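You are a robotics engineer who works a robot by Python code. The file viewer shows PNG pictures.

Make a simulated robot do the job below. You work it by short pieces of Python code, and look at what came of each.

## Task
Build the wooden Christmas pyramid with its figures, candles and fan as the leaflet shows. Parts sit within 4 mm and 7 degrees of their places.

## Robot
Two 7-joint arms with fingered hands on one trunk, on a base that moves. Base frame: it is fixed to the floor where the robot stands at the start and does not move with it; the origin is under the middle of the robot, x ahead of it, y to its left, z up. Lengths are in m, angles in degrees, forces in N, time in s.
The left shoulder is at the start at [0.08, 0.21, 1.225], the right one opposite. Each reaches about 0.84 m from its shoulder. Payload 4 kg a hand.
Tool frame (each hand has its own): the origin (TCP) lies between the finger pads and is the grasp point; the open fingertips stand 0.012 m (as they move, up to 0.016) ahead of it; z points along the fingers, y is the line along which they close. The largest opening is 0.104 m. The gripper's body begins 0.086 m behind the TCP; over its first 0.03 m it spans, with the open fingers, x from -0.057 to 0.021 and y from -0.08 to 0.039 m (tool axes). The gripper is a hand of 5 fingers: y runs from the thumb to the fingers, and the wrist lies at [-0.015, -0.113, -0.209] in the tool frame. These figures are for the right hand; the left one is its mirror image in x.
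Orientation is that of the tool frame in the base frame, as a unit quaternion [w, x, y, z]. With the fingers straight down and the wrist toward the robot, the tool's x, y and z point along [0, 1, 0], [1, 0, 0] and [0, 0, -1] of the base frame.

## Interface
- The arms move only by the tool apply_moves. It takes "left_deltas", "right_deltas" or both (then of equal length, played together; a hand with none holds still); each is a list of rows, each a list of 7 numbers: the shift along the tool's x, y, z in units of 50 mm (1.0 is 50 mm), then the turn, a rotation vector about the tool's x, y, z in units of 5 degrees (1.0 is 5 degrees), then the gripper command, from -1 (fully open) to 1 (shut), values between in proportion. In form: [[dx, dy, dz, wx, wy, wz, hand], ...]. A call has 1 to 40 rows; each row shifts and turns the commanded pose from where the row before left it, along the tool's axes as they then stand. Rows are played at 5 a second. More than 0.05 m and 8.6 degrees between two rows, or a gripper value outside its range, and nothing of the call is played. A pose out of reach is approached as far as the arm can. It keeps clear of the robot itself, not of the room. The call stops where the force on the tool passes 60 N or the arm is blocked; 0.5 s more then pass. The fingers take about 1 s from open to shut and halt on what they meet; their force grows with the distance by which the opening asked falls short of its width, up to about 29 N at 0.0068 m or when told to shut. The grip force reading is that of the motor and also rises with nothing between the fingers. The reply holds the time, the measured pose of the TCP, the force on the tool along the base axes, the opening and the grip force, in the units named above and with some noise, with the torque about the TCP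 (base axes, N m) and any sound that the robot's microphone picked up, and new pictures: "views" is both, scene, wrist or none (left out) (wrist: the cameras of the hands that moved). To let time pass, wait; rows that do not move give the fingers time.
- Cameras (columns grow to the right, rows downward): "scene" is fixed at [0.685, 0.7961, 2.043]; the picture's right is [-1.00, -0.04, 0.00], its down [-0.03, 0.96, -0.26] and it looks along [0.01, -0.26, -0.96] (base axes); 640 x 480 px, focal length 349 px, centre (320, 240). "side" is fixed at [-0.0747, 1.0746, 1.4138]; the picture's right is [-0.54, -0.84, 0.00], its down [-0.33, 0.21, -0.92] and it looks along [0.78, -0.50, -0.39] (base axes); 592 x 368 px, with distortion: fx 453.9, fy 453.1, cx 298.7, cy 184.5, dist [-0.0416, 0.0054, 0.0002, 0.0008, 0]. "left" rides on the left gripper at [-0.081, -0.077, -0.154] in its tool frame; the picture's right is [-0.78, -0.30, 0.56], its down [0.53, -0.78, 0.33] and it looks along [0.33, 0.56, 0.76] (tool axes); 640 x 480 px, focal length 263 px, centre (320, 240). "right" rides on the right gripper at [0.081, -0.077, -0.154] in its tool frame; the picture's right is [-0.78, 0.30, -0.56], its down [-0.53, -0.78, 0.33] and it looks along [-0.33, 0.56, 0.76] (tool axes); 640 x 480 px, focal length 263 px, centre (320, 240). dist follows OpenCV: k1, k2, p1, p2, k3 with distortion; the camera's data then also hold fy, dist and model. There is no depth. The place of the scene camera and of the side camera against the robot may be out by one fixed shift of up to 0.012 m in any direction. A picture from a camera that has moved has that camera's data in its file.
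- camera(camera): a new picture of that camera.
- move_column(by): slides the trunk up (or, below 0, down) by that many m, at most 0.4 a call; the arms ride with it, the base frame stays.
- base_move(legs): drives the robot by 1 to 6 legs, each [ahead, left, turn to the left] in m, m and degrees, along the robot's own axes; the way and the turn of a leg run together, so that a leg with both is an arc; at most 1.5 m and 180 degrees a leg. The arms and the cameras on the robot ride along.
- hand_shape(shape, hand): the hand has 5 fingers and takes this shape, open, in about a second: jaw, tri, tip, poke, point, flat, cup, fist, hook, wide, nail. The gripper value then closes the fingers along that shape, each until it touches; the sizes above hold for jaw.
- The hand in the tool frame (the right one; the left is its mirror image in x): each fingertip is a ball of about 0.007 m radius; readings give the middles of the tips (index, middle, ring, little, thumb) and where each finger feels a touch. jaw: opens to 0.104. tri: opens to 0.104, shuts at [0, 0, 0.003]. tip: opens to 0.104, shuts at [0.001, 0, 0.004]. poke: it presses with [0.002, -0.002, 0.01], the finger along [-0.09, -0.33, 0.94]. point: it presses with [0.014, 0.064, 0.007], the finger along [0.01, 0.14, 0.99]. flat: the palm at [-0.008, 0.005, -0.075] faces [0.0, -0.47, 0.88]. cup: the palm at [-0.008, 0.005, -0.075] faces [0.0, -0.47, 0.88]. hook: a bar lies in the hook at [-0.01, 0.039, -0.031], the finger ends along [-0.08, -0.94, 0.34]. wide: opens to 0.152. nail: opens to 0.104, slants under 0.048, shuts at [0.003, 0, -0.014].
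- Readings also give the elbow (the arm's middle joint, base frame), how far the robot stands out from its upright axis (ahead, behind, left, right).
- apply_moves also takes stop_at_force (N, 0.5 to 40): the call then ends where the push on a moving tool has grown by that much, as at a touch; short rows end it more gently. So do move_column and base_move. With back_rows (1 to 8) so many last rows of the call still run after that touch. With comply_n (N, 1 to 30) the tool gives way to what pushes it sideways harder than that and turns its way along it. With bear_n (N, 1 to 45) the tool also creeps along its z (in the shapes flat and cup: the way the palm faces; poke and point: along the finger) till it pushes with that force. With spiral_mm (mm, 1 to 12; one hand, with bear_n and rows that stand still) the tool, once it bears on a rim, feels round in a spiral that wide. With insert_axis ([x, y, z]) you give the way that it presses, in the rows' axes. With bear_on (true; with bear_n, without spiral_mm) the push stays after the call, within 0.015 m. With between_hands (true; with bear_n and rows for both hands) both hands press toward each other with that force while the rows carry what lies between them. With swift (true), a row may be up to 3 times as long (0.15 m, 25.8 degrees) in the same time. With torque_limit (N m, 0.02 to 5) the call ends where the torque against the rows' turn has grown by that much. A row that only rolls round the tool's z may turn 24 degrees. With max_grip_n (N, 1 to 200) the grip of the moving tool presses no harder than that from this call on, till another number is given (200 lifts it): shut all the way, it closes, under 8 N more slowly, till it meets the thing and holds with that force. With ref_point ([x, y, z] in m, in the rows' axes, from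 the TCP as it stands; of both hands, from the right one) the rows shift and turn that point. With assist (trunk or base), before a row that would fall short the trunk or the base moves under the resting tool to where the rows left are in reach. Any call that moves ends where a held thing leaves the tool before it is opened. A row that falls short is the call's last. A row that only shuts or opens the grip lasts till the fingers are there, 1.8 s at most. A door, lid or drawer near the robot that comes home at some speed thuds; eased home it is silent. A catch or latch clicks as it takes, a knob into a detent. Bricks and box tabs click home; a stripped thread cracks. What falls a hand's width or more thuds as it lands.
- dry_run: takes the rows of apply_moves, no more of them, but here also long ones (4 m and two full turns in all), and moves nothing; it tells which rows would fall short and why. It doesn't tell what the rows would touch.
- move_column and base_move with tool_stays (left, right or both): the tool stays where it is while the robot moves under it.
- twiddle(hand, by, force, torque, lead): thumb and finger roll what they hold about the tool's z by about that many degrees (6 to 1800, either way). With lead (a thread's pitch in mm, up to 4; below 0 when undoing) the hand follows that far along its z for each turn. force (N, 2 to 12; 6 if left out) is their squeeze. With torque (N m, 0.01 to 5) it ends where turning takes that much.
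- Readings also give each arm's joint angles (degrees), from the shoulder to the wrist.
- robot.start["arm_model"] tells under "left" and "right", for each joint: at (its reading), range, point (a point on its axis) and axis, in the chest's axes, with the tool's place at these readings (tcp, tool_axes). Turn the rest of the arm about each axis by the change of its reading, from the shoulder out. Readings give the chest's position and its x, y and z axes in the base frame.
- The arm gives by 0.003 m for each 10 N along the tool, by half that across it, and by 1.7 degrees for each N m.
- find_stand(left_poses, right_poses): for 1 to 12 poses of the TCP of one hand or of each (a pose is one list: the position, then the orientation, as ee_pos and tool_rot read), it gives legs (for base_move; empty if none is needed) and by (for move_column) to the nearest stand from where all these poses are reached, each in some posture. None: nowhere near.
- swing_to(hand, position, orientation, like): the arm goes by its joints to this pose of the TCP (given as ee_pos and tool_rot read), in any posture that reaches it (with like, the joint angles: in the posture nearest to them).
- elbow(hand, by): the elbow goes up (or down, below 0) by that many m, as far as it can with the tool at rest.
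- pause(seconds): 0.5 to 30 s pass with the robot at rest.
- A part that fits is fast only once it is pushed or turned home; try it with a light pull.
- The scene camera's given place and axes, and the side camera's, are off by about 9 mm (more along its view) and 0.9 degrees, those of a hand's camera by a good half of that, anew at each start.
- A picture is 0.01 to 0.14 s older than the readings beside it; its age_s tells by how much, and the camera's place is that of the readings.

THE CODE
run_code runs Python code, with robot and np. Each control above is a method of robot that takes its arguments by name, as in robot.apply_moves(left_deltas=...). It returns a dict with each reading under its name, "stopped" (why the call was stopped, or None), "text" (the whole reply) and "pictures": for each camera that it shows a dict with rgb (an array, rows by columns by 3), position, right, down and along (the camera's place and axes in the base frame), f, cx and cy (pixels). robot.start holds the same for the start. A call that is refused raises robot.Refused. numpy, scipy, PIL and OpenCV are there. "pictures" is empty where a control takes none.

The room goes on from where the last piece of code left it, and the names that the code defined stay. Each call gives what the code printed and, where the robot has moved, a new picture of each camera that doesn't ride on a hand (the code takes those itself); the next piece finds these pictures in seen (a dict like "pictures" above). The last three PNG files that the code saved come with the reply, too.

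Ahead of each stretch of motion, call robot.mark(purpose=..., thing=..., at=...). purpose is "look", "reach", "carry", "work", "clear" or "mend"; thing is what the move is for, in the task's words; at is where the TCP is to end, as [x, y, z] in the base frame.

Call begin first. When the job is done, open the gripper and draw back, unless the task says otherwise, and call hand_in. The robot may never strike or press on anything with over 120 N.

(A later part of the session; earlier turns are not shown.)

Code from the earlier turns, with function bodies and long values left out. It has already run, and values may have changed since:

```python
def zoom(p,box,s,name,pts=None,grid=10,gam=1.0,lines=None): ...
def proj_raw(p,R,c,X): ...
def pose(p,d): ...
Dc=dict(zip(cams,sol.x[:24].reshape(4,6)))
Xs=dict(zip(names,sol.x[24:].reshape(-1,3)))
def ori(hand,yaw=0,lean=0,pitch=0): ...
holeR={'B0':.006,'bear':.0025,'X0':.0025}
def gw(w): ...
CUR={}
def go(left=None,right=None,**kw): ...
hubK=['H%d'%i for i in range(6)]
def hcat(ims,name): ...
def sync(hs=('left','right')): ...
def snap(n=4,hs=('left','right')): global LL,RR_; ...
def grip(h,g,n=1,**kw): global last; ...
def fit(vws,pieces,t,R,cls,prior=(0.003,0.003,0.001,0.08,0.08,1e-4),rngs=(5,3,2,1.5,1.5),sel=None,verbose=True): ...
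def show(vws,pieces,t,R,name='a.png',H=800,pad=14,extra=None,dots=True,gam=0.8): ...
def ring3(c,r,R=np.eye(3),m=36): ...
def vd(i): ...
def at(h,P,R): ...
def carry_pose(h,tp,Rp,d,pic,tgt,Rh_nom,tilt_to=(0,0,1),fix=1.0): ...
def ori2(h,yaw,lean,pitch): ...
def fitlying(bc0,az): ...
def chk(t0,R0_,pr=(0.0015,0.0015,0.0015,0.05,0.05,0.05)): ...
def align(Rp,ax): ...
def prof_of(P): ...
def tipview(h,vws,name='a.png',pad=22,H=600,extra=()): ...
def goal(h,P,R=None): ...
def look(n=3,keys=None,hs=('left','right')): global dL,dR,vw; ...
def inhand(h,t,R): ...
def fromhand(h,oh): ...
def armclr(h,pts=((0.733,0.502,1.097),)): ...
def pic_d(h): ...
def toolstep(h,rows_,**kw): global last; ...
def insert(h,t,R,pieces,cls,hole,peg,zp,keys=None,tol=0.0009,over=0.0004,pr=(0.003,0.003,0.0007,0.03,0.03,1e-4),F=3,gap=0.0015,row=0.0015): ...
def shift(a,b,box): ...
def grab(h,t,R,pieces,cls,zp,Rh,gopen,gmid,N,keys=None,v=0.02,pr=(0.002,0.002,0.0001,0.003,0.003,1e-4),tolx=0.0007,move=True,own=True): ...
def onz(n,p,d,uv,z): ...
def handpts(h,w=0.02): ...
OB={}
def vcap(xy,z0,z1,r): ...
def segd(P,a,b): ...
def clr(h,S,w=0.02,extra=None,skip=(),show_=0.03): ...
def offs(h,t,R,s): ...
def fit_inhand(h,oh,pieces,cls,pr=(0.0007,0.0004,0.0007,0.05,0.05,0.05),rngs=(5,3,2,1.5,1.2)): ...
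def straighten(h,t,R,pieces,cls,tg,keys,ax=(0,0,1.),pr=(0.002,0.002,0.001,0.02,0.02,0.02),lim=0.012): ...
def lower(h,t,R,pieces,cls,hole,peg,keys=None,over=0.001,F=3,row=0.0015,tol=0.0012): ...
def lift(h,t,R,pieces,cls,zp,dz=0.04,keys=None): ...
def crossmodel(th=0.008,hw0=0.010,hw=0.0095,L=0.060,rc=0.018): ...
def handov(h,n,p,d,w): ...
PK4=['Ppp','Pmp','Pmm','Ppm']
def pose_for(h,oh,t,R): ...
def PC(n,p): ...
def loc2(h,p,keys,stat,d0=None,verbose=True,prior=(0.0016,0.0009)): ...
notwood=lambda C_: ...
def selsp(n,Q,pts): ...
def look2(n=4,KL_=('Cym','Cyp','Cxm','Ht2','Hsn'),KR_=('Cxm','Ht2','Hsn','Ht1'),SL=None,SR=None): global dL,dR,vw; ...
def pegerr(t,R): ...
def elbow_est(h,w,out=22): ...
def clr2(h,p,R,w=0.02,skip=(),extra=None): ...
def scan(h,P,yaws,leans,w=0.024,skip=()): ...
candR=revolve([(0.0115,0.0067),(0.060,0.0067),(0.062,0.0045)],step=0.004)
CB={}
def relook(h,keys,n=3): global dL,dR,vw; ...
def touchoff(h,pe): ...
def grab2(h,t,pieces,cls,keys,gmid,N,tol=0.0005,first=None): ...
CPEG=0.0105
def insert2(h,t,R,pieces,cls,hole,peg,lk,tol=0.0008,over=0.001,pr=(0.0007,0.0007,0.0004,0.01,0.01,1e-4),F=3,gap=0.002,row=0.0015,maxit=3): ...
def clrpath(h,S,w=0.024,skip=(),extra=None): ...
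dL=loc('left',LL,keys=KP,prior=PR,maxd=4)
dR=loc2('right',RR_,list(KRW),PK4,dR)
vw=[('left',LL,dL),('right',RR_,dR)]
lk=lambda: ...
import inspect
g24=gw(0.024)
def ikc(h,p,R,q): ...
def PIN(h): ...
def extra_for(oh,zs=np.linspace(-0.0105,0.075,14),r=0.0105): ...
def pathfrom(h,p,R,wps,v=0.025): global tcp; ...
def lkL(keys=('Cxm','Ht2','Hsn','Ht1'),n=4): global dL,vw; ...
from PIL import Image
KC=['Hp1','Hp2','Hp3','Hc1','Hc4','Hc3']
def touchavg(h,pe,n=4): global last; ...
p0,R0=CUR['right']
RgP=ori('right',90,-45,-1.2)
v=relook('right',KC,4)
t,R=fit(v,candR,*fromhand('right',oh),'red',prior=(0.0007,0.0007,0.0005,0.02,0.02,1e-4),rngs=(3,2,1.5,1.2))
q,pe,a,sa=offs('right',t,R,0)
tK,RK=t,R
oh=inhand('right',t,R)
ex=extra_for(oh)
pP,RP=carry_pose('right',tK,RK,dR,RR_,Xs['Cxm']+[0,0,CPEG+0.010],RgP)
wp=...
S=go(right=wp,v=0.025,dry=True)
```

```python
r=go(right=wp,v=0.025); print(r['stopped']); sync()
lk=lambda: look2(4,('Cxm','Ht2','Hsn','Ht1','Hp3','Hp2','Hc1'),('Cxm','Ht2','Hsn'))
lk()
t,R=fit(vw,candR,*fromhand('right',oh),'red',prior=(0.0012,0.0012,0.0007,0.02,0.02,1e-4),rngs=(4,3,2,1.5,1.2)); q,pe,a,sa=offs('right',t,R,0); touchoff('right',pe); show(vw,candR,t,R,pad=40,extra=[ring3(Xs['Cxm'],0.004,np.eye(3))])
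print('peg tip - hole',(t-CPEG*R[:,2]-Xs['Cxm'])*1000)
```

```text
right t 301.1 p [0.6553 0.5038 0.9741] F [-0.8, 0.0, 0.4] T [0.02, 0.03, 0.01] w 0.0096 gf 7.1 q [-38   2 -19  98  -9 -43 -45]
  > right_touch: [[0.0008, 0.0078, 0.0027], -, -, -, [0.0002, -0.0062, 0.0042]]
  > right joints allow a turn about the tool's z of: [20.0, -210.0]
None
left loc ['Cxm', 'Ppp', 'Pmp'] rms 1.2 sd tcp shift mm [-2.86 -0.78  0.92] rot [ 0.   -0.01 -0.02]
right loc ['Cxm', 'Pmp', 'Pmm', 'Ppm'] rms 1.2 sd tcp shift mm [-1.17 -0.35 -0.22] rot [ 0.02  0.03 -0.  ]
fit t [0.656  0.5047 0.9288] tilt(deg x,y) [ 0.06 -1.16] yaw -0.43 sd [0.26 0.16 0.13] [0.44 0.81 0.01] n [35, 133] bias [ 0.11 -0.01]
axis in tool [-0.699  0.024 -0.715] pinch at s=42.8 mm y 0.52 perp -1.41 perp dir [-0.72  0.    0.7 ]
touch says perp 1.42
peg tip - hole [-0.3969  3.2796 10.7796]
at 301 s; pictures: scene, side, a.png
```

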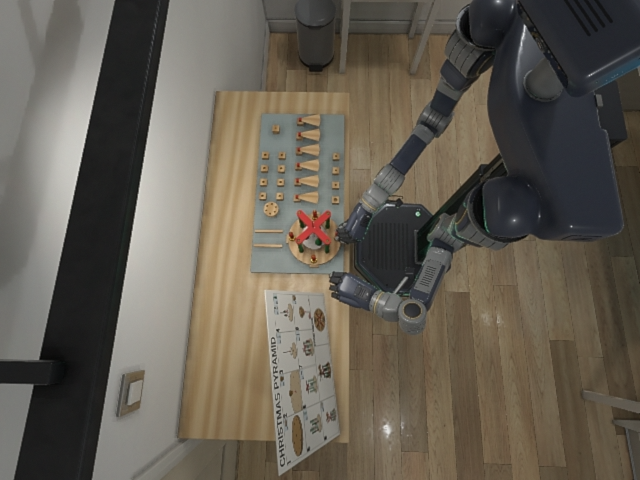

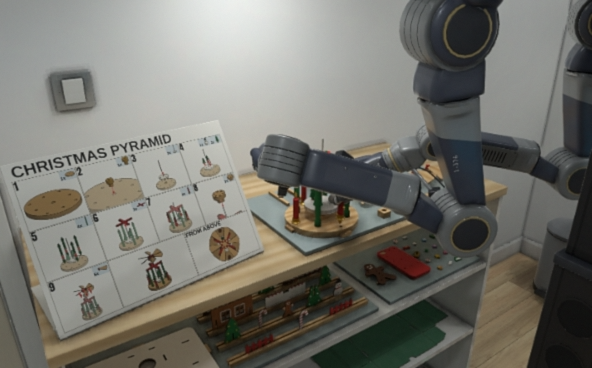

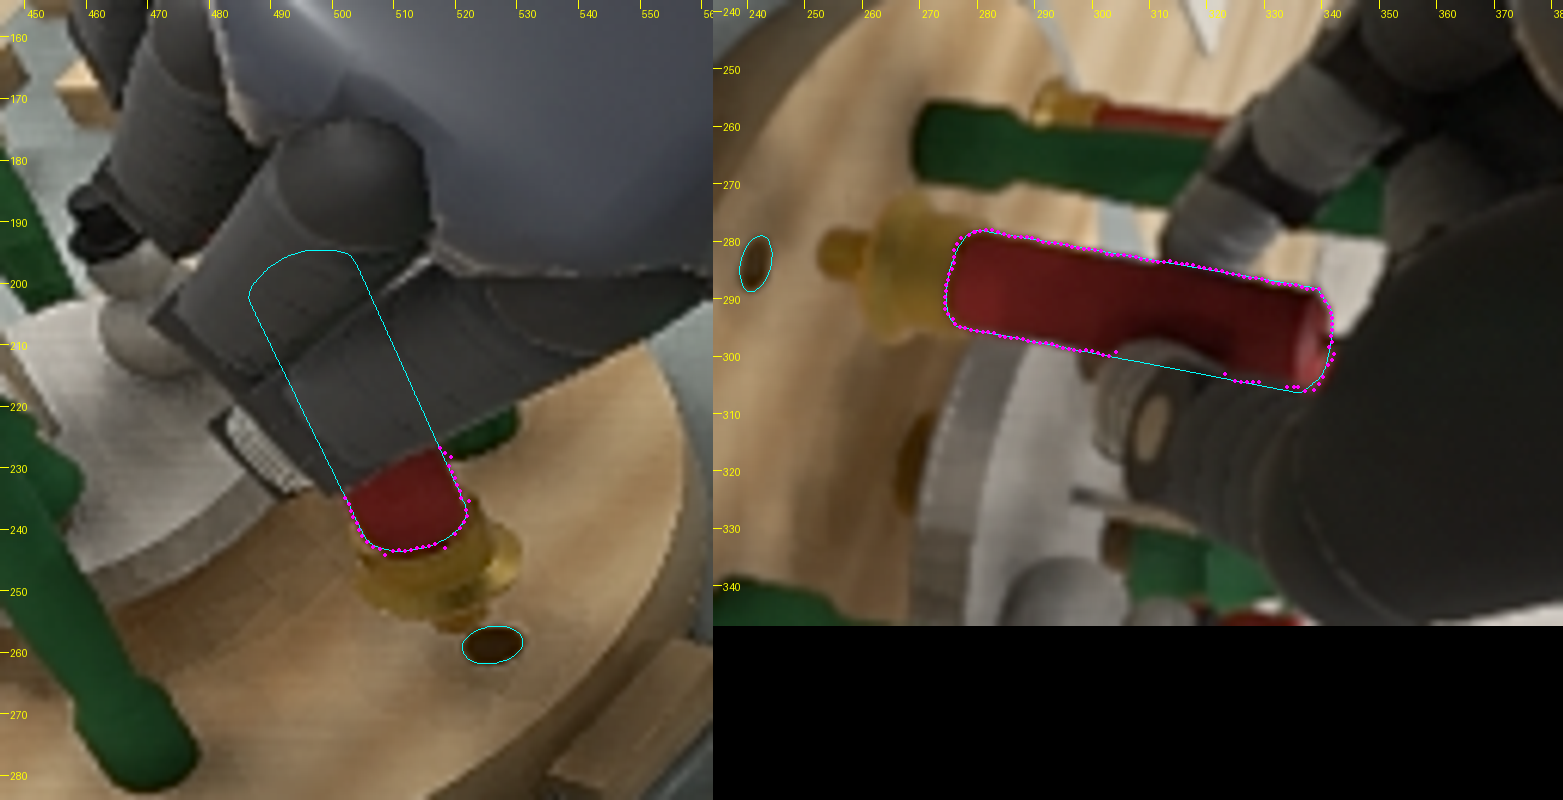

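```python
print(LL.keys())
FRZ={'left':(dict(LL),dL.copy())}
def lkRf(KR_=('Cxm','Ht2','Hsn'),n=4,SR=None):
    global dL,dR,vw,LL
    snap(n); rgb=LL['rgb']; LL=dict(FRZ['left'][0]); LL['rgb']=rgb; dL=FRZ['left'][1].copy()
    dR=loc2('right',RR_,list(KR_),SR or PK4,dR); vw=[('left',LL,dL),('right',RR_,dR)]
tK,RK=insert2('right',t,R,candR,'red',Xs['Cxm'],CPEG,lkRf,gap=0.003)
```

```text
dict_keys(['position', 'right', 'down', 'along', 'f', 'cx', 'cy', 'rgb', 'raw'])
right t 301.9 p [0.6567 0.5017 0.9655] F [0.7, 0.3, -0.1] T [0.02, 0.01, -0.03] w 0.0095 gf 7.2 q [-37   1 -19  97  -9 -42 -46]
  > right_touch: [[0.0009, 0.0079, 0.0034], -, -, -, [-0.0001, -0.0061, 0.0036]]
  > right joints allow a turn about the tool's z of: [20.0, -210.0]
right loc ['Pmp', 'Pmm', 'Ppm'] rms 0.8 sd tcp shift mm [-2.24 -1.72 -0.41] rot [-0.    0.01  0.01]
fit t [0.6566 0.5013 0.9199] tilt(deg x,y) [ 0.15 -1.22] yaw -0.48 sd [0.19 0.13 0.12] [0.3  0.48 0.01] n [31, 130] bias [0.24 0.01]
peg tip - hole [ 0.2401 -0.0615  1.8721]
right t 304.4 p [0.6562 0.5008 0.9524] F [-0.4, -0.1, 0.2] T [0.03, 0.02, 0.0] w 0.01 gf 6.9 q [-37   0 -19  95  -9 -39 -45]
  > right_touch: [[0.0009, 0.0073, 0.0031], -, -, -, [0.0003, -0.0055, 0.0026]]
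  > right joints allow a turn about the tool's z of: [10.0, -210.0]
stopped: None
right loc ['Pmp', 'Pmm', 'Ppm'] rms 1.2 sd tcp shift mm [-2.07 -0.83  0.14] rot [0.01 0.02 0.01]
fit t [0.6566 0.5011 0.9078] tilt(deg x,y) [ 0.24 -1.23] yaw -0.48 sd [0.39 0.22 0.19] [0.78 1.51 0.01] n [27, 135] bias [0.13 0.05]
shoulder - hole [ 0.1809 -0.5056  0.263 ]
at 304 s; pictures: scene, side, a.png
```

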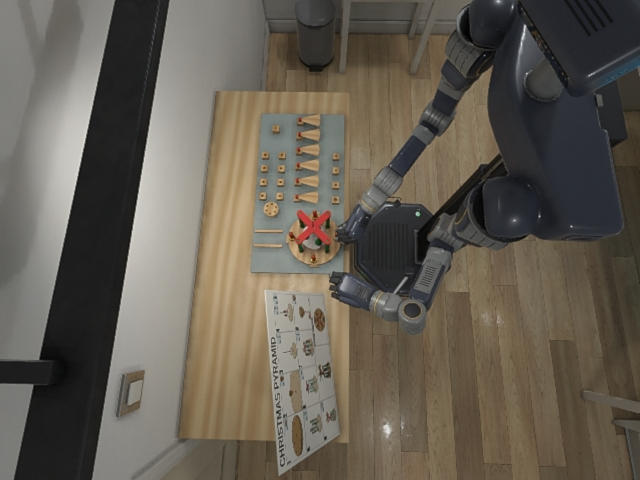

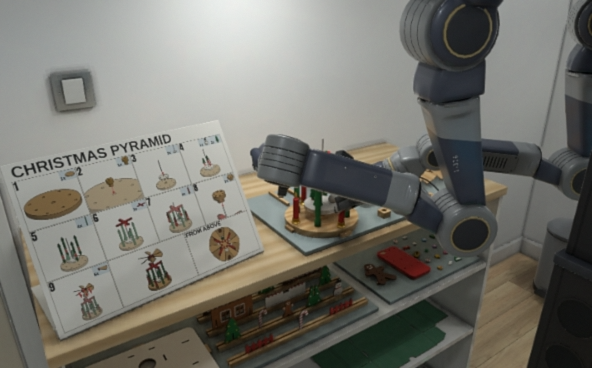

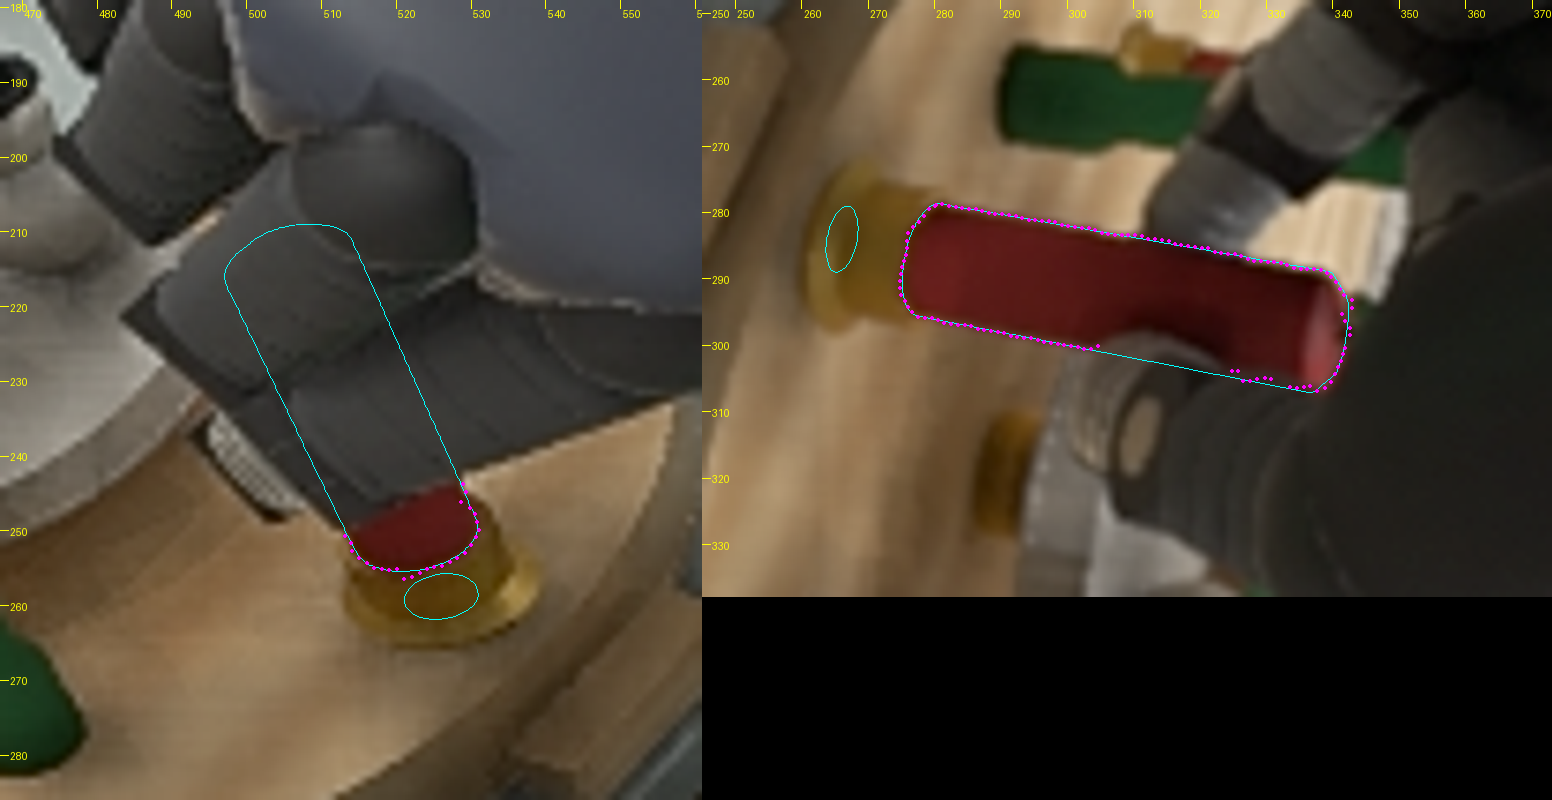

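```python
OB['Cxm']=vcap(Xs['Cxm'],0.9075,0.986,0.007)
HUB=np.mean([Xs[k] for k in hubK],0); print(HUB)
scan('right',np.r_[HUB[:2],0.9155],[20,35,50,65,80],[-20,-30,-35,-40,-45],w=0.066)
print()
scan('right',np.r_[0.7305,0.503,1.115],[30,45,60,75,90],[-20,-30,-35,-40,-45],w=0.066,skip=('rod',))
for yw,ln in [(50,-35),(50,-40),(65,-40),(80,-40)]:
    R_=ori('right',yw,ln,-1.2); p=at('right',np.r_[HUB[:2],0.9155],R_); Pp,Rr=handpts('right',0.066); Q=p+Pp@R_.T; c=p+R_@[0.081,-0.077,-0.154]
    print(yw,ln,'cam',c.round(3),'elev',np.degrees(np.arctan2(c[2]-0.9155,np.linalg.norm(c[:2]-HUB[:2]))).round(1),'az',np.degrees(np.arctan2(*(c[:2]-HUB[:2])[::-1])).round(0),'tips',(p+R_@[0,0.04,0.004]).round(3),(p+R_@[0,-0.04,0.004]).round(3))
print({k:Xs[k].round(4) for k in ['Hp4','Hc4','Hp3','Hc3']})
```

```text
[0.8822 0.4077 0.9215]
 lean -20   20: -26 crossA  m 43  |   35: -21 crossB  m 50  |   50:   3 crossA  m 53  |   65:  31 Cym     m 52  |   80:  45 Cxp     m 48 
 lean -30   20: -17 crossA  m 36  |   35: -16 crossA  m 48  |   50: -14 Pmm     m 54  |   65:  10 Cym     m 57  |   80:  34 Cxp     m 55 
 lean -35   20: -25 crossB  m 32  |   35: -17 rod     m 46  |   50: -23 Pmm     m 54  |   65:   4 Cym     m 58  |   80:  29 Ppm     m 58 
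 lean -40   20: -33 rod     m 26  |   35: -27 crossB  m 43  |   50: -28 Pmm     m 53  |   65:   4 Cym     m 59  |   80:  22 Ppm     m 59 
 lean -45   20: -46 rod     m 18  |   35: -31 crossB  m 40  |   50: -31 Pmm     m 52  |   65:   7 Cym     m 59  |   80:  16 Ppm     m 61 

 lean -20   30:  55 crossA  m 18  |   45:  54 crossA  m 22  |   60:  55 crossA  m 25  |   75:  57 crossA  m 26  |   90:  59 crossB  m 26 
 lean -30   30:  54 crossA  m 18  |   45:  54 crossA  m 23  |   60:  54 crossA  m 27  |   75:  57 crossA  m 30  |   90:  59 crossB  m 31 
 lean -35   30:  54 crossA  m 19  |   45:  53 crossA  m 23  |   60:  54 crossA  m 29  |   75:  56 crossA  m 33  |   90:  59 crossB  m 34 
 lean -40   30:  54 crossA  m 19  |   45:  53 crossA  m 24  |   60:  54 crossA  m 30  |   75:  56 crossA  m 36  |   90:  59 crossB  m 38 
 lean -45   30:  54 crossA  m 19  |   45:  53 crossA  m 25  |   60:  54 crossA  m 32  |   75:  56 crossA  m 39  |   90:  59 crossB  m 43 
50 -35 cam [0.711 0.447 0.997] elev 24.8 az 167.0 tips [0.907 0.439 0.916] [0.857 0.377 0.914]
50 -40 cam [0.706 0.451 0.983] elev 20.3 az 166.0 tips [0.907 0.439 0.916] [0.857 0.377 0.914]
65 -40 cam [0.701 0.404 0.983] elev 20.3 az -179.0 tips [0.898 0.445 0.916] [0.865 0.372 0.914]
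80 -40 cam [0.708 0.357 0.983] elev 20.3 az -164.0 tips [0.888 0.448 0.916] [0.875 0.369 0.914]
{'Hp4': array([0.9181, 0.3562, 0.9076]), 'Hc4': array([0.8582, 0.3549, 0.9076]), 'Hp3': array([0.9193, 0.3044, 0.9076]), 'Hc3': array([0.8593, 0.303 , 0.9076])}
at 304 s; pictures: none, as the robot has not moved
```

```python
sync(); p0,R0=CUR['right']; g66=gw(0.066)
Rg=ori('right',85,-33,-1.2); PH=np.r_[HUB[:2],0.916]; ph=at('right',PH,Rg)-Rg[:,2]*0.05
wr=[(p0-R0[:,2]*0.055,R0,g24),(np.array([0.625,0.41,1.02]),R0,g24),(np.array([0.70,0.335,1.02]),Rg,gw(0.04)),(np.array([0.82,0.35,1.0]),Rg,g66),(ph,Rg,g66)]
S=go(right=wr,v=0.035,dry=True); print([ (int(clr2('right',s[0],s[1],0.104*(1-s[2])/2)[0]*1000),clr2('right',s[0],s[1],0.104*(1-s[2])/2)[1]) for s in S['right']]); print(ph)
print(clr2('right',at('right',PH,Rg),Rg,0.066))
```

```text
15 rows; every row is in reach
right fingertips at the last pose, as now bent (base frame): [[0.854, 0.42, 0.958], [0.826, 0.406, 1.015], [0.836, 0.403, 1.03], [0.843, 0.403, 1.041], [0.852, 0.396, 0.959]]
[(-2, 'Cxm'), (15, 'Cxm'), (23, 'Cxm'), (41, 'Cxm'), (48, 'Pmm'), (47, 'crossA'), (42, 'crossA'), (45, 'crossA'), (47, 'crossA'), (43, 'Cym'), (34, 'crossB'), (27, 'crossB'), (16, 'crossB'), (6, 'crossB'), (3, 'crossB')]
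[0.8522 0.4095 0.9609]
(np.float64(0.03113905422492961), 'Ppm')
at 304 s; pictures: scene, side
```

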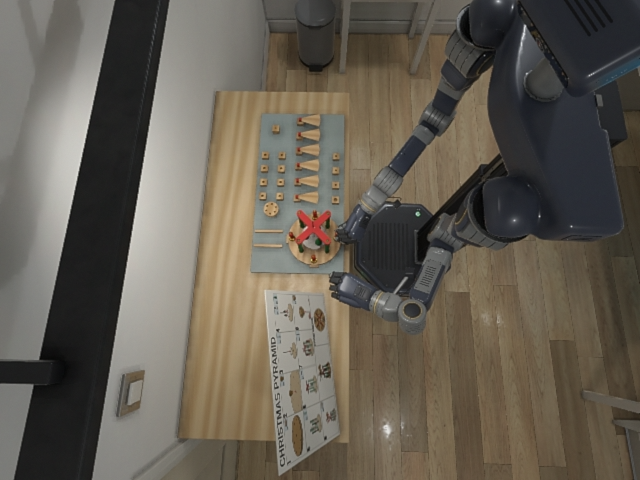

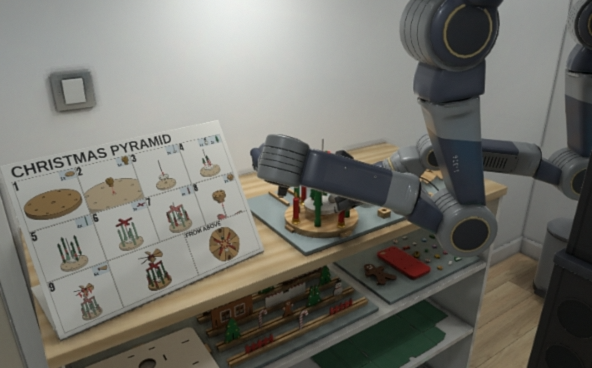

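```python
Rg=ori('right',85,-30,-1.2); ph=at('right',PH,Rg)+[0,0,0.035]
wr=[(p0-R0[:,2]*0.055,R0,g24),(np.array([0.625,0.41,1.02]),R0,g24),(np.array([0.70,0.335,1.015]),Rg,gw(0.04)),(np.array([0.85,0.345,0.985]),Rg,g66),(ph,Rg,g66)]
S=go(right=wr,v=0.035,dry=True); print([ (int(clr2('right',s[0],s[1],0.104*(1-s[2])/2)[0]*1000),clr2('right',s[0],s[1],0.104*(1-s[2])/2)[1]) for s in S['right']]); print(ph)
print([(dz,int(clr2('right',at('right',PH,Rg)+[0,0,dz],Rg,0.066)[0]*1000)) for dz in np.arange(0,0.25,0.02)])
```

```text
15 rows; every row is in reach
right fingertips at the last pose, as now bent (base frame): [[0.881, 0.419, 0.951], [0.856, 0.405, 1.01], [0.867, 0.402, 1.024], [0.875, 0.401, 1.034], [0.879, 0.395, 0.952]]
[(-1, 'Cxm'), (16, 'Cxm'), (25, 'Cxm'), (47, 'Cxm'), (48, 'Pmm'), (45, 'crossA'), (42, 'crossA'), (47, 'crossA'), (45, 'Cym'), (43, 'Cym'), (41, 'crossB'), (44, 'crossB'), (38, 'crossB'), (32, 'crossB'), (32, 'crossB')]
[0.8796 0.4082 0.9541]
[(np.float64(0.0), 35), (np.float64(0.02), 35), (np.float64(0.04), 32), (np.float64(0.06), 35), (np.float64(0.08), 40), (np.float64(0.1), 49), (np.float64(0.12), 62), (np.float64(0.14), 75), (np.float64(0.16), 89), (np.float64(0.18), 101), (np.float64(0.2), 114), (np.float64(0.22), 127), (np.float64(0.24), 140)]
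at 304 s; pictures: scene, side
```

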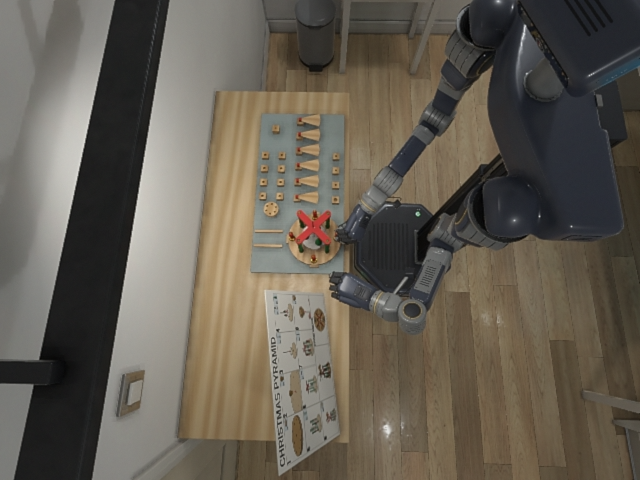

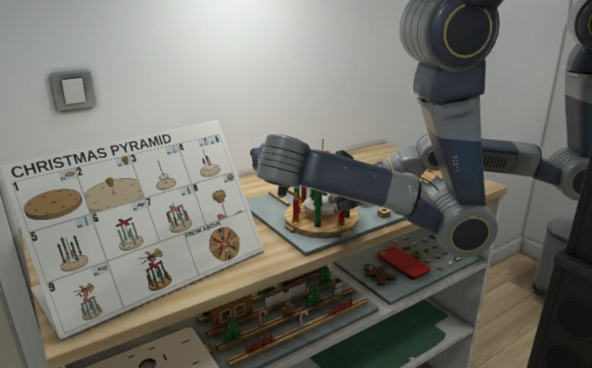

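```python
robot.mark(purpose='clear',thing='candle',at=(p0-R0[:,2]*0.055).round(4).tolist())
grip('right',g24,1); sync(); p0,R0=CUR['right']
wr=[(p0-R0[:,2]*0.055,R0,g24),(np.array([0.625,0.41,1.02]),R0,g24),(np.array([0.70,0.335,1.015]),Rg,gw(0.04)),(np.array([0.85,0.345,0.985]),Rg,g66),(ph,Rg,g66)]
robot.mark(purpose='reach',thing='hub',at=at('right',PH,Rg).round(4).tolist())
go(right=wr,v=0.032); sync()
Xs['Hc2']=CB[2].copy(); holeR['Hc2']=holeR['Hc4']
KH=['Hp2','Hp3','Hp4','Hc3','Hc4','Hc2']+hubK
v=relook('right',KH,5); hubPic=(dict(RR_),dR.copy())
Image.fromarray(np.clip(RR_['rgb'],0,255).astype(np.uint8)).resize((1280,960),Image.LANCZOS).save('b.png')
```

```text
right t 305.9 p [0.6562 0.5005 0.9521] F [-1.0, 0.6, 0.5] T [0.04, 0.0, 0.0] w 0.0221 gf 0.0 q [-37   0 -19  95  -9 -39 -45]
  > left_mean force: [-0.01, -0.12, 0.01]
  > right_mean force: [0.05, -0.02, 0.23]
  > right joints allow a turn about the tool's z of: [10.0, -210.0]
  tips [[-0.0001, 0.0192, 0.0044], [0.0004, -0.02, 0.0026]]
right t 309.8 p [0.8797 0.4076 0.9549] F [-0.5, 0.0, 0.1] T [0.02, 0.02, 0.02] w 0.0673 gf 0.1 q [-25  32   8  63  26 -57 -85]
  > right joints allow a turn about the tool's z of: [180.0, -90.0]
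right loc ['Hp3', 'Hp4', 'Hc3', 'Hc4', 'H0', 'H1', 'H2', 'H3', 'H4', 'H5'] rms 0.19 tcp shift mm [-0.67 -0.31 -0.61] rot [-0.04 -0.01  0.05]
at 310 s; pictures: scene, side, b.png
```

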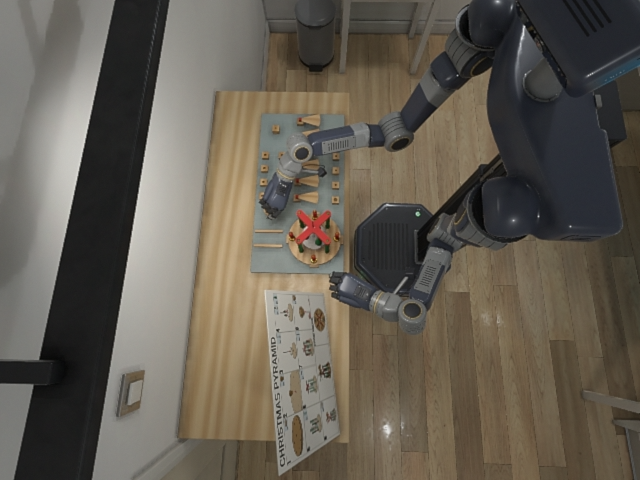

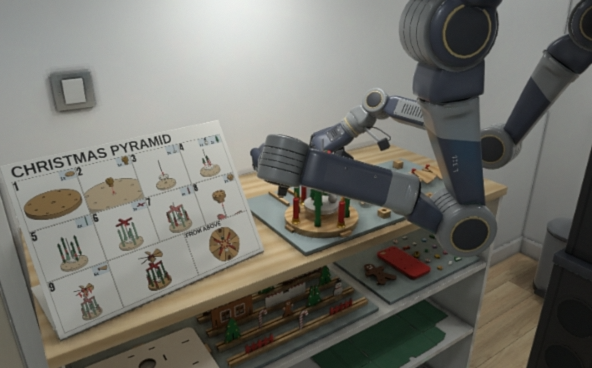

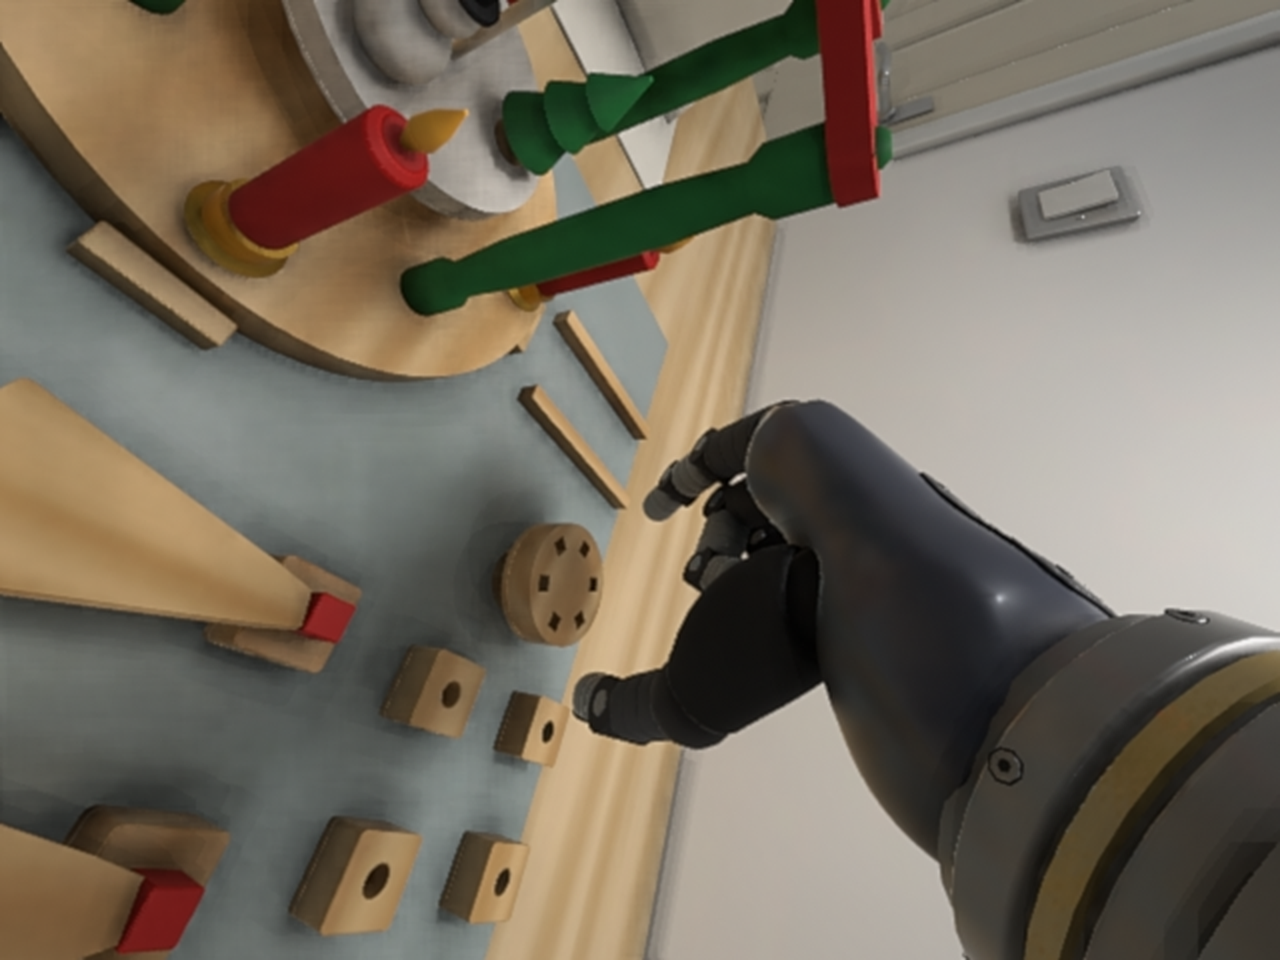

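```python
def P2(h,X,pic=None,d=None):
    if pic is None: pic,d=pic_d(h)
    return proj_raw(pic,*pose(pic,Dc[h]+d),np.array(X))
L=[P2('right',ring3(np.r_[HUB[:2],z],r,np.eye(3))) for z,r in [(0.9215,0.025),(0.9095,0.025),(0.8919,0.011)]]
a=zoom(RR_,(235,250,315,335),12,None,gam=0.8); b=zoom(RR_,(235,250,315,335),12,None,gam=0.8,lines=L,pts={k:P2('right',Xs[k]) for k in hubK}); hcat([a,b],'a.png') if 'name' in inspect.signature(hcat).parameters or len(inspect.signature(hcat).parameters)>1 else hcat([a,b]).save('a.png')
```

```text
at 310 s; pictures: a.png
```

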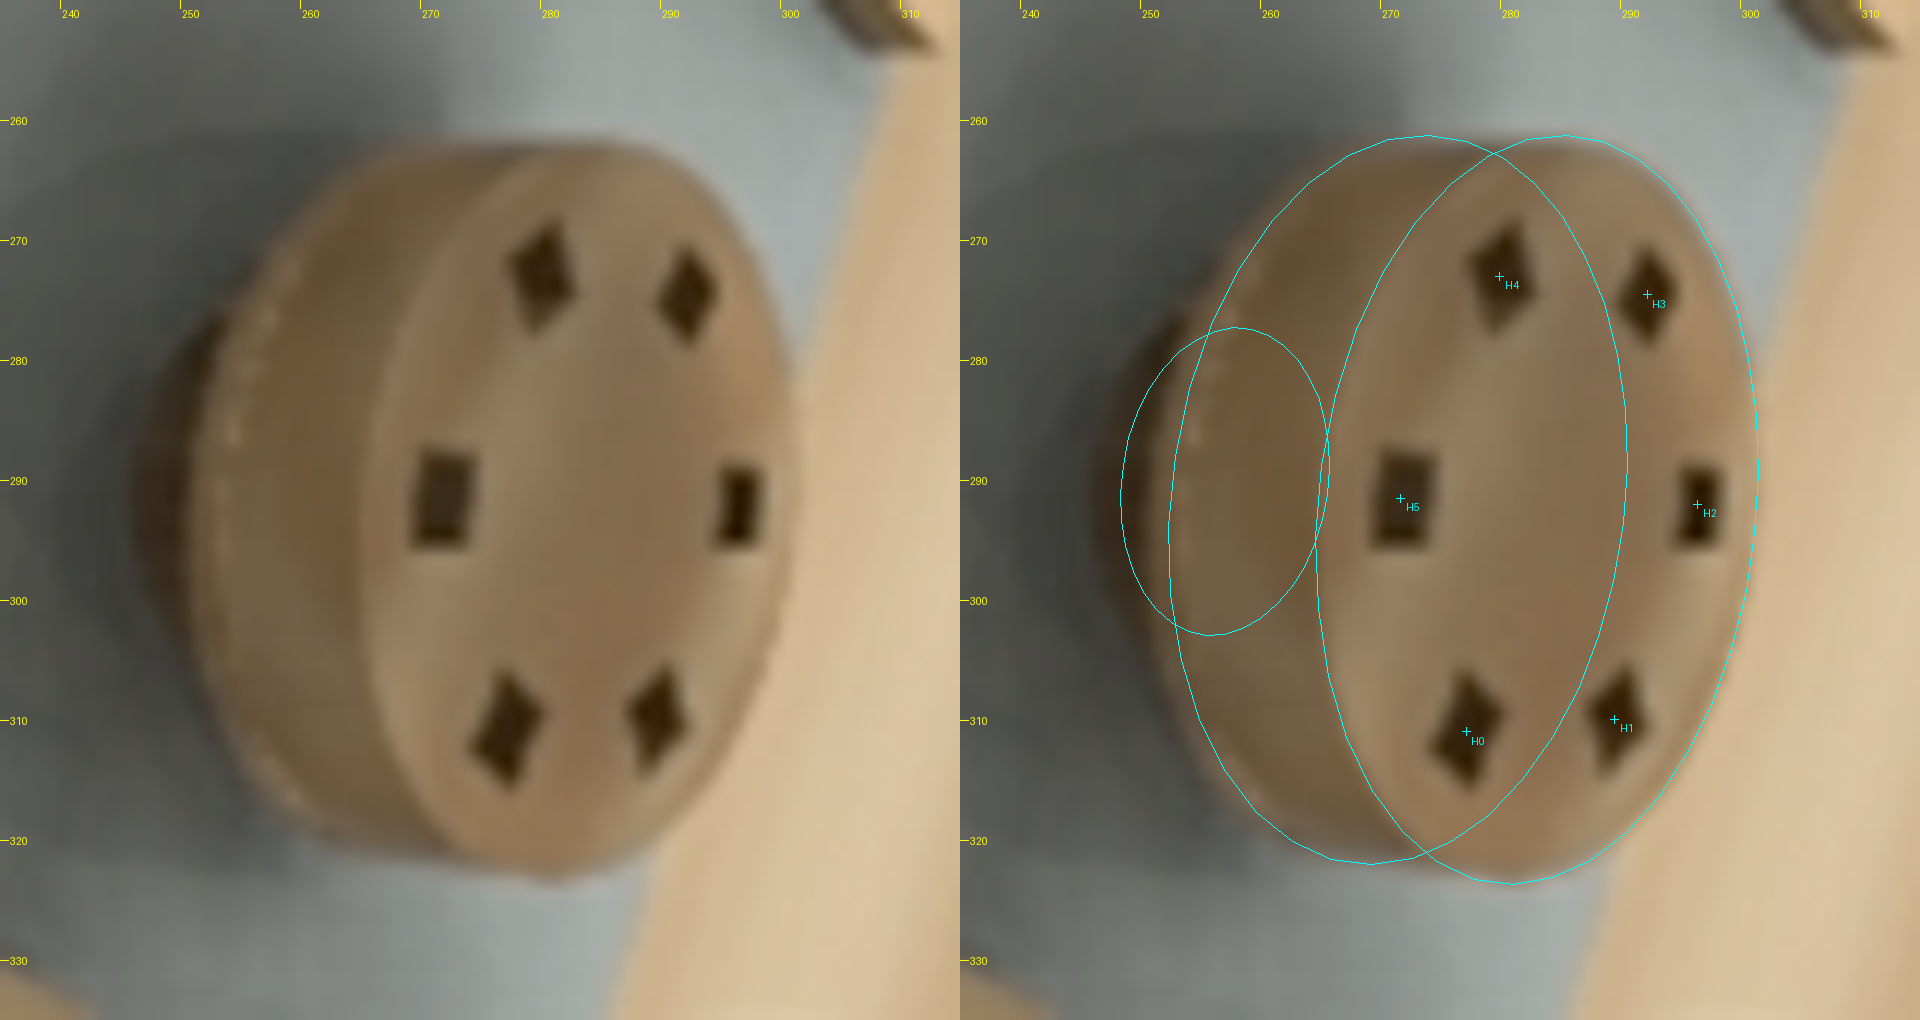

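```python
PH=np.r_[HUB[:2],0.9152]
pg,_=goal('right',PH,Rg); print(pg)
go(right=[(pg,Rg,g66)],v=0.018); sync()
v=relook('right',KH,5); hubPic2=(dict(RR_),dR.copy())
q,pe,a,sa=offs('right',np.r_[HUB[:2],0.9215],np.eye(3),0)
L=[P2('right',ring3(np.r_[HUB[:2],z],r,np.eye(3))) for z,r in [(0.9215,0.0247),(0.908,0.0247),(0.8919,0.0135)]]
zoom(RR_,(260,230,350,360),7,'a.png',gam=0.7,lines=L,pts={k:P2('right',Xs[k]) for k in hubK})
Image.fromarray(np.clip(RR_['rgb'],0,255).astype(np.uint8)).resize((1280,960),Image.LANCZOS).save('b.png')
```

```text
[0.8803 0.4085 0.9189]
right t 311.0 p [0.8798 0.4076 0.9186] F [-0.6, 0.7, -0.2] T [0.0, -0.01, -0.01] w 0.0673 gf 0.1 q [-24  32   8  58  28 -52 -89]
  > right joints allow a turn about the tool's z of: [60.0, -70.0]
right loc ['Hp3', 'Hc4', 'H0', 'H3', 'H4', 'H5'] rms 0.30 tcp shift mm [-0.58 -0.12 -0.34] rot [-0.05 -0.03  0.05]
axis in tool [-0.502  0.019 -0.865] pinch at s=-6.3 mm y 0.73 perp 0.31 perp dir [-0.86  0.    0.5 ]
at 311 s; pictures: scene, side, a.png, b.png
```

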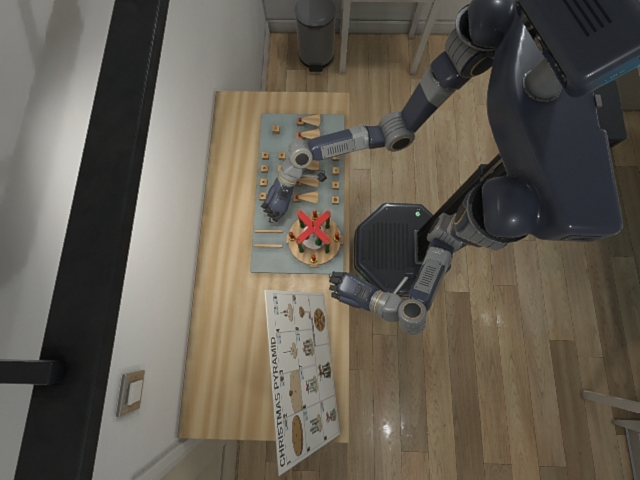

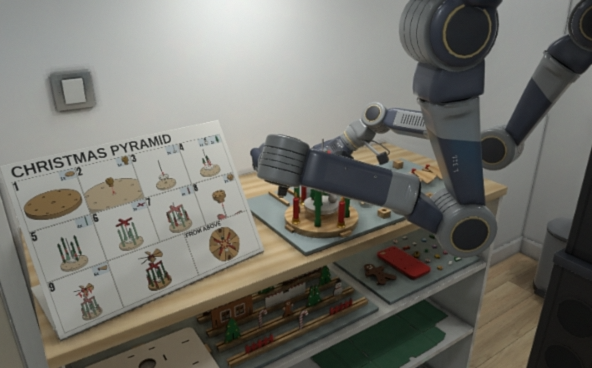

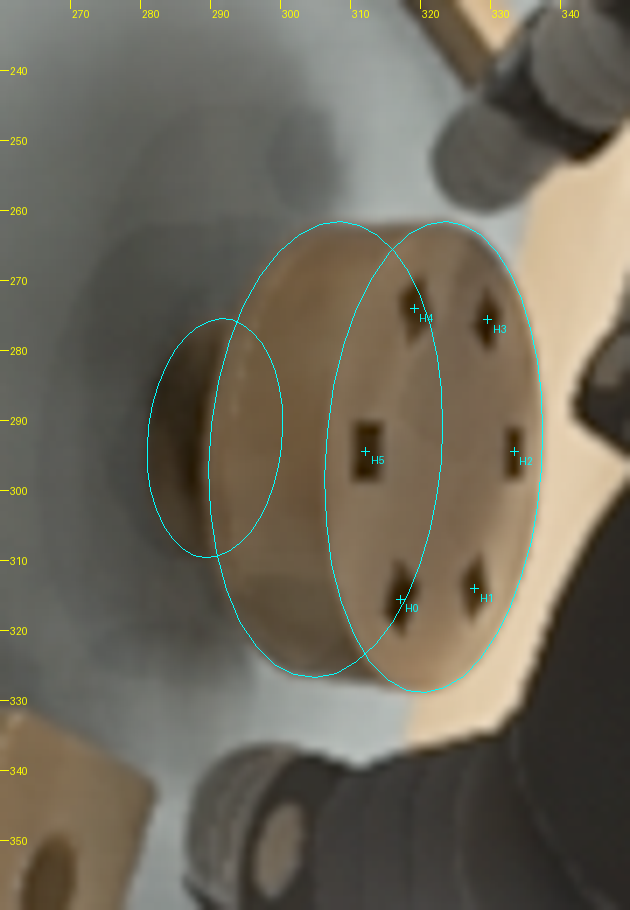

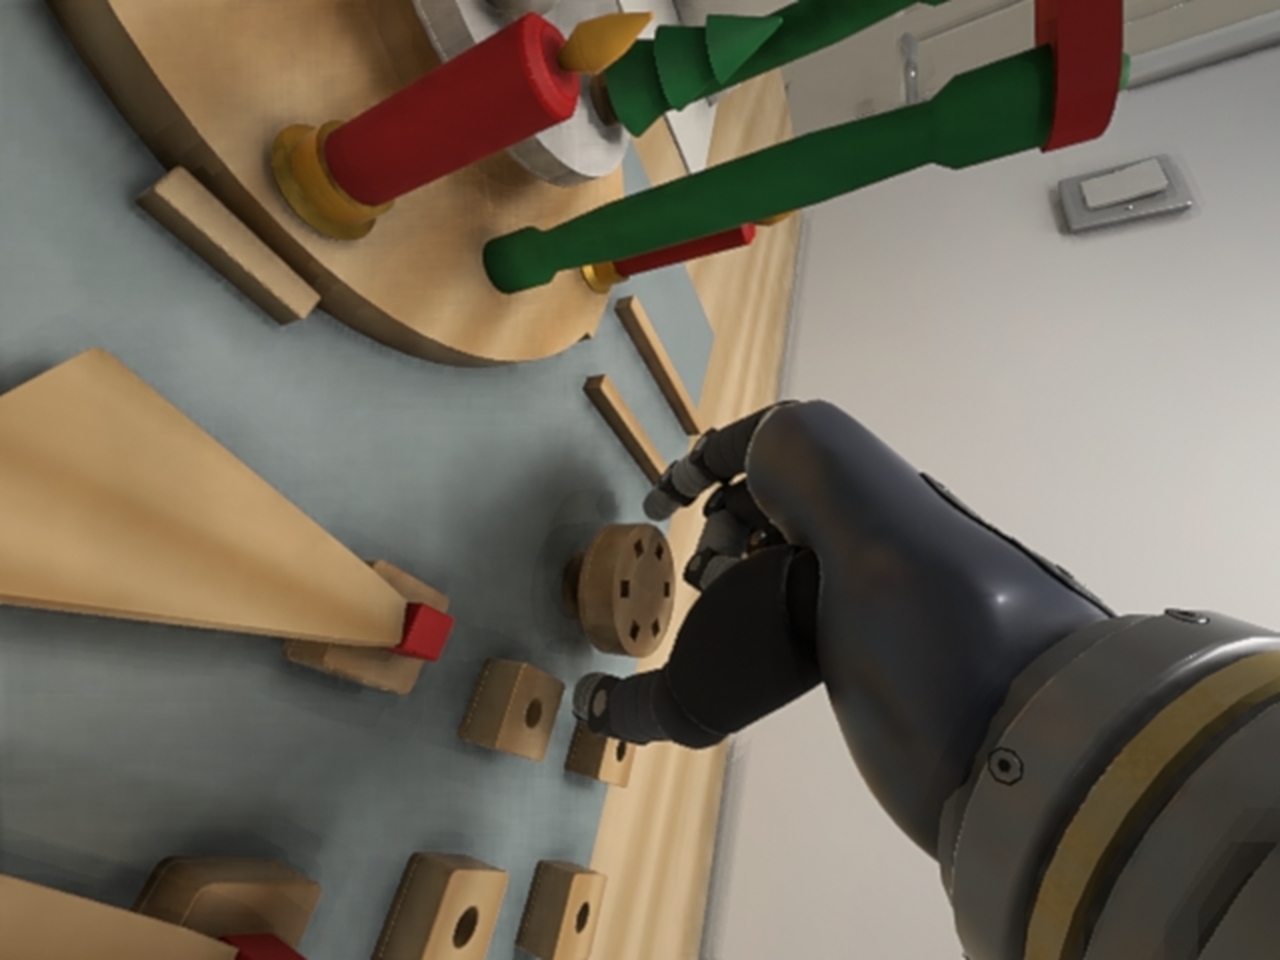

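```python
grip('right',1.0,3,max_grip_n=8)
KB=['Hp2','Hp3','Hp4','Hc3','Hc4','Hc2']
v=relook('right',KB,5); hubPic3=(dict(RR_),dR.copy())
L=[P2('right',ring3(np.r_[HUB[:2],z],r,np.eye(3))) for z,r in [(0.9215,0.0247),(0.908,0.0247),(0.8919,0.0135)]]
zoom(RR_,(260,230,350,360),7,'a.png',gam=0.7,lines=L,pts={k:P2('right',Xs[k]) for k in hubK})
```

```text
right t 312.9 p [0.8797 0.4075 0.9188] F [0.0, -0.4, -0.7] T [0.02, -0.03, -0.02] w 0.0448 gf 8.1 q [-24  32   8  58  28 -52 -89]
  > left_mean force: [-0.03, -0.01, -0.01]
  > right_mean force: [0.19, 0.1, -0.09]
  > right_touch: [[-0.0008, 0.0241, 0.0046], -, -, -, [-0.0005, -0.0251, 0.0025]]
  > right joints allow a turn about the tool's z of: [60.0, -70.0]
  tips [[-0.0005, 0.0288, 0.0035], [-0.0001, -0.0301, 0.0028]]
right loc ['Hp3', 'Hp4', 'Hc4'] rms 0.18 tcp shift mm [ 0.14 -0.18 -0.56] rot [-0.01 -0.01  0.03]
at 313 s; pictures: scene, side, a.png
```

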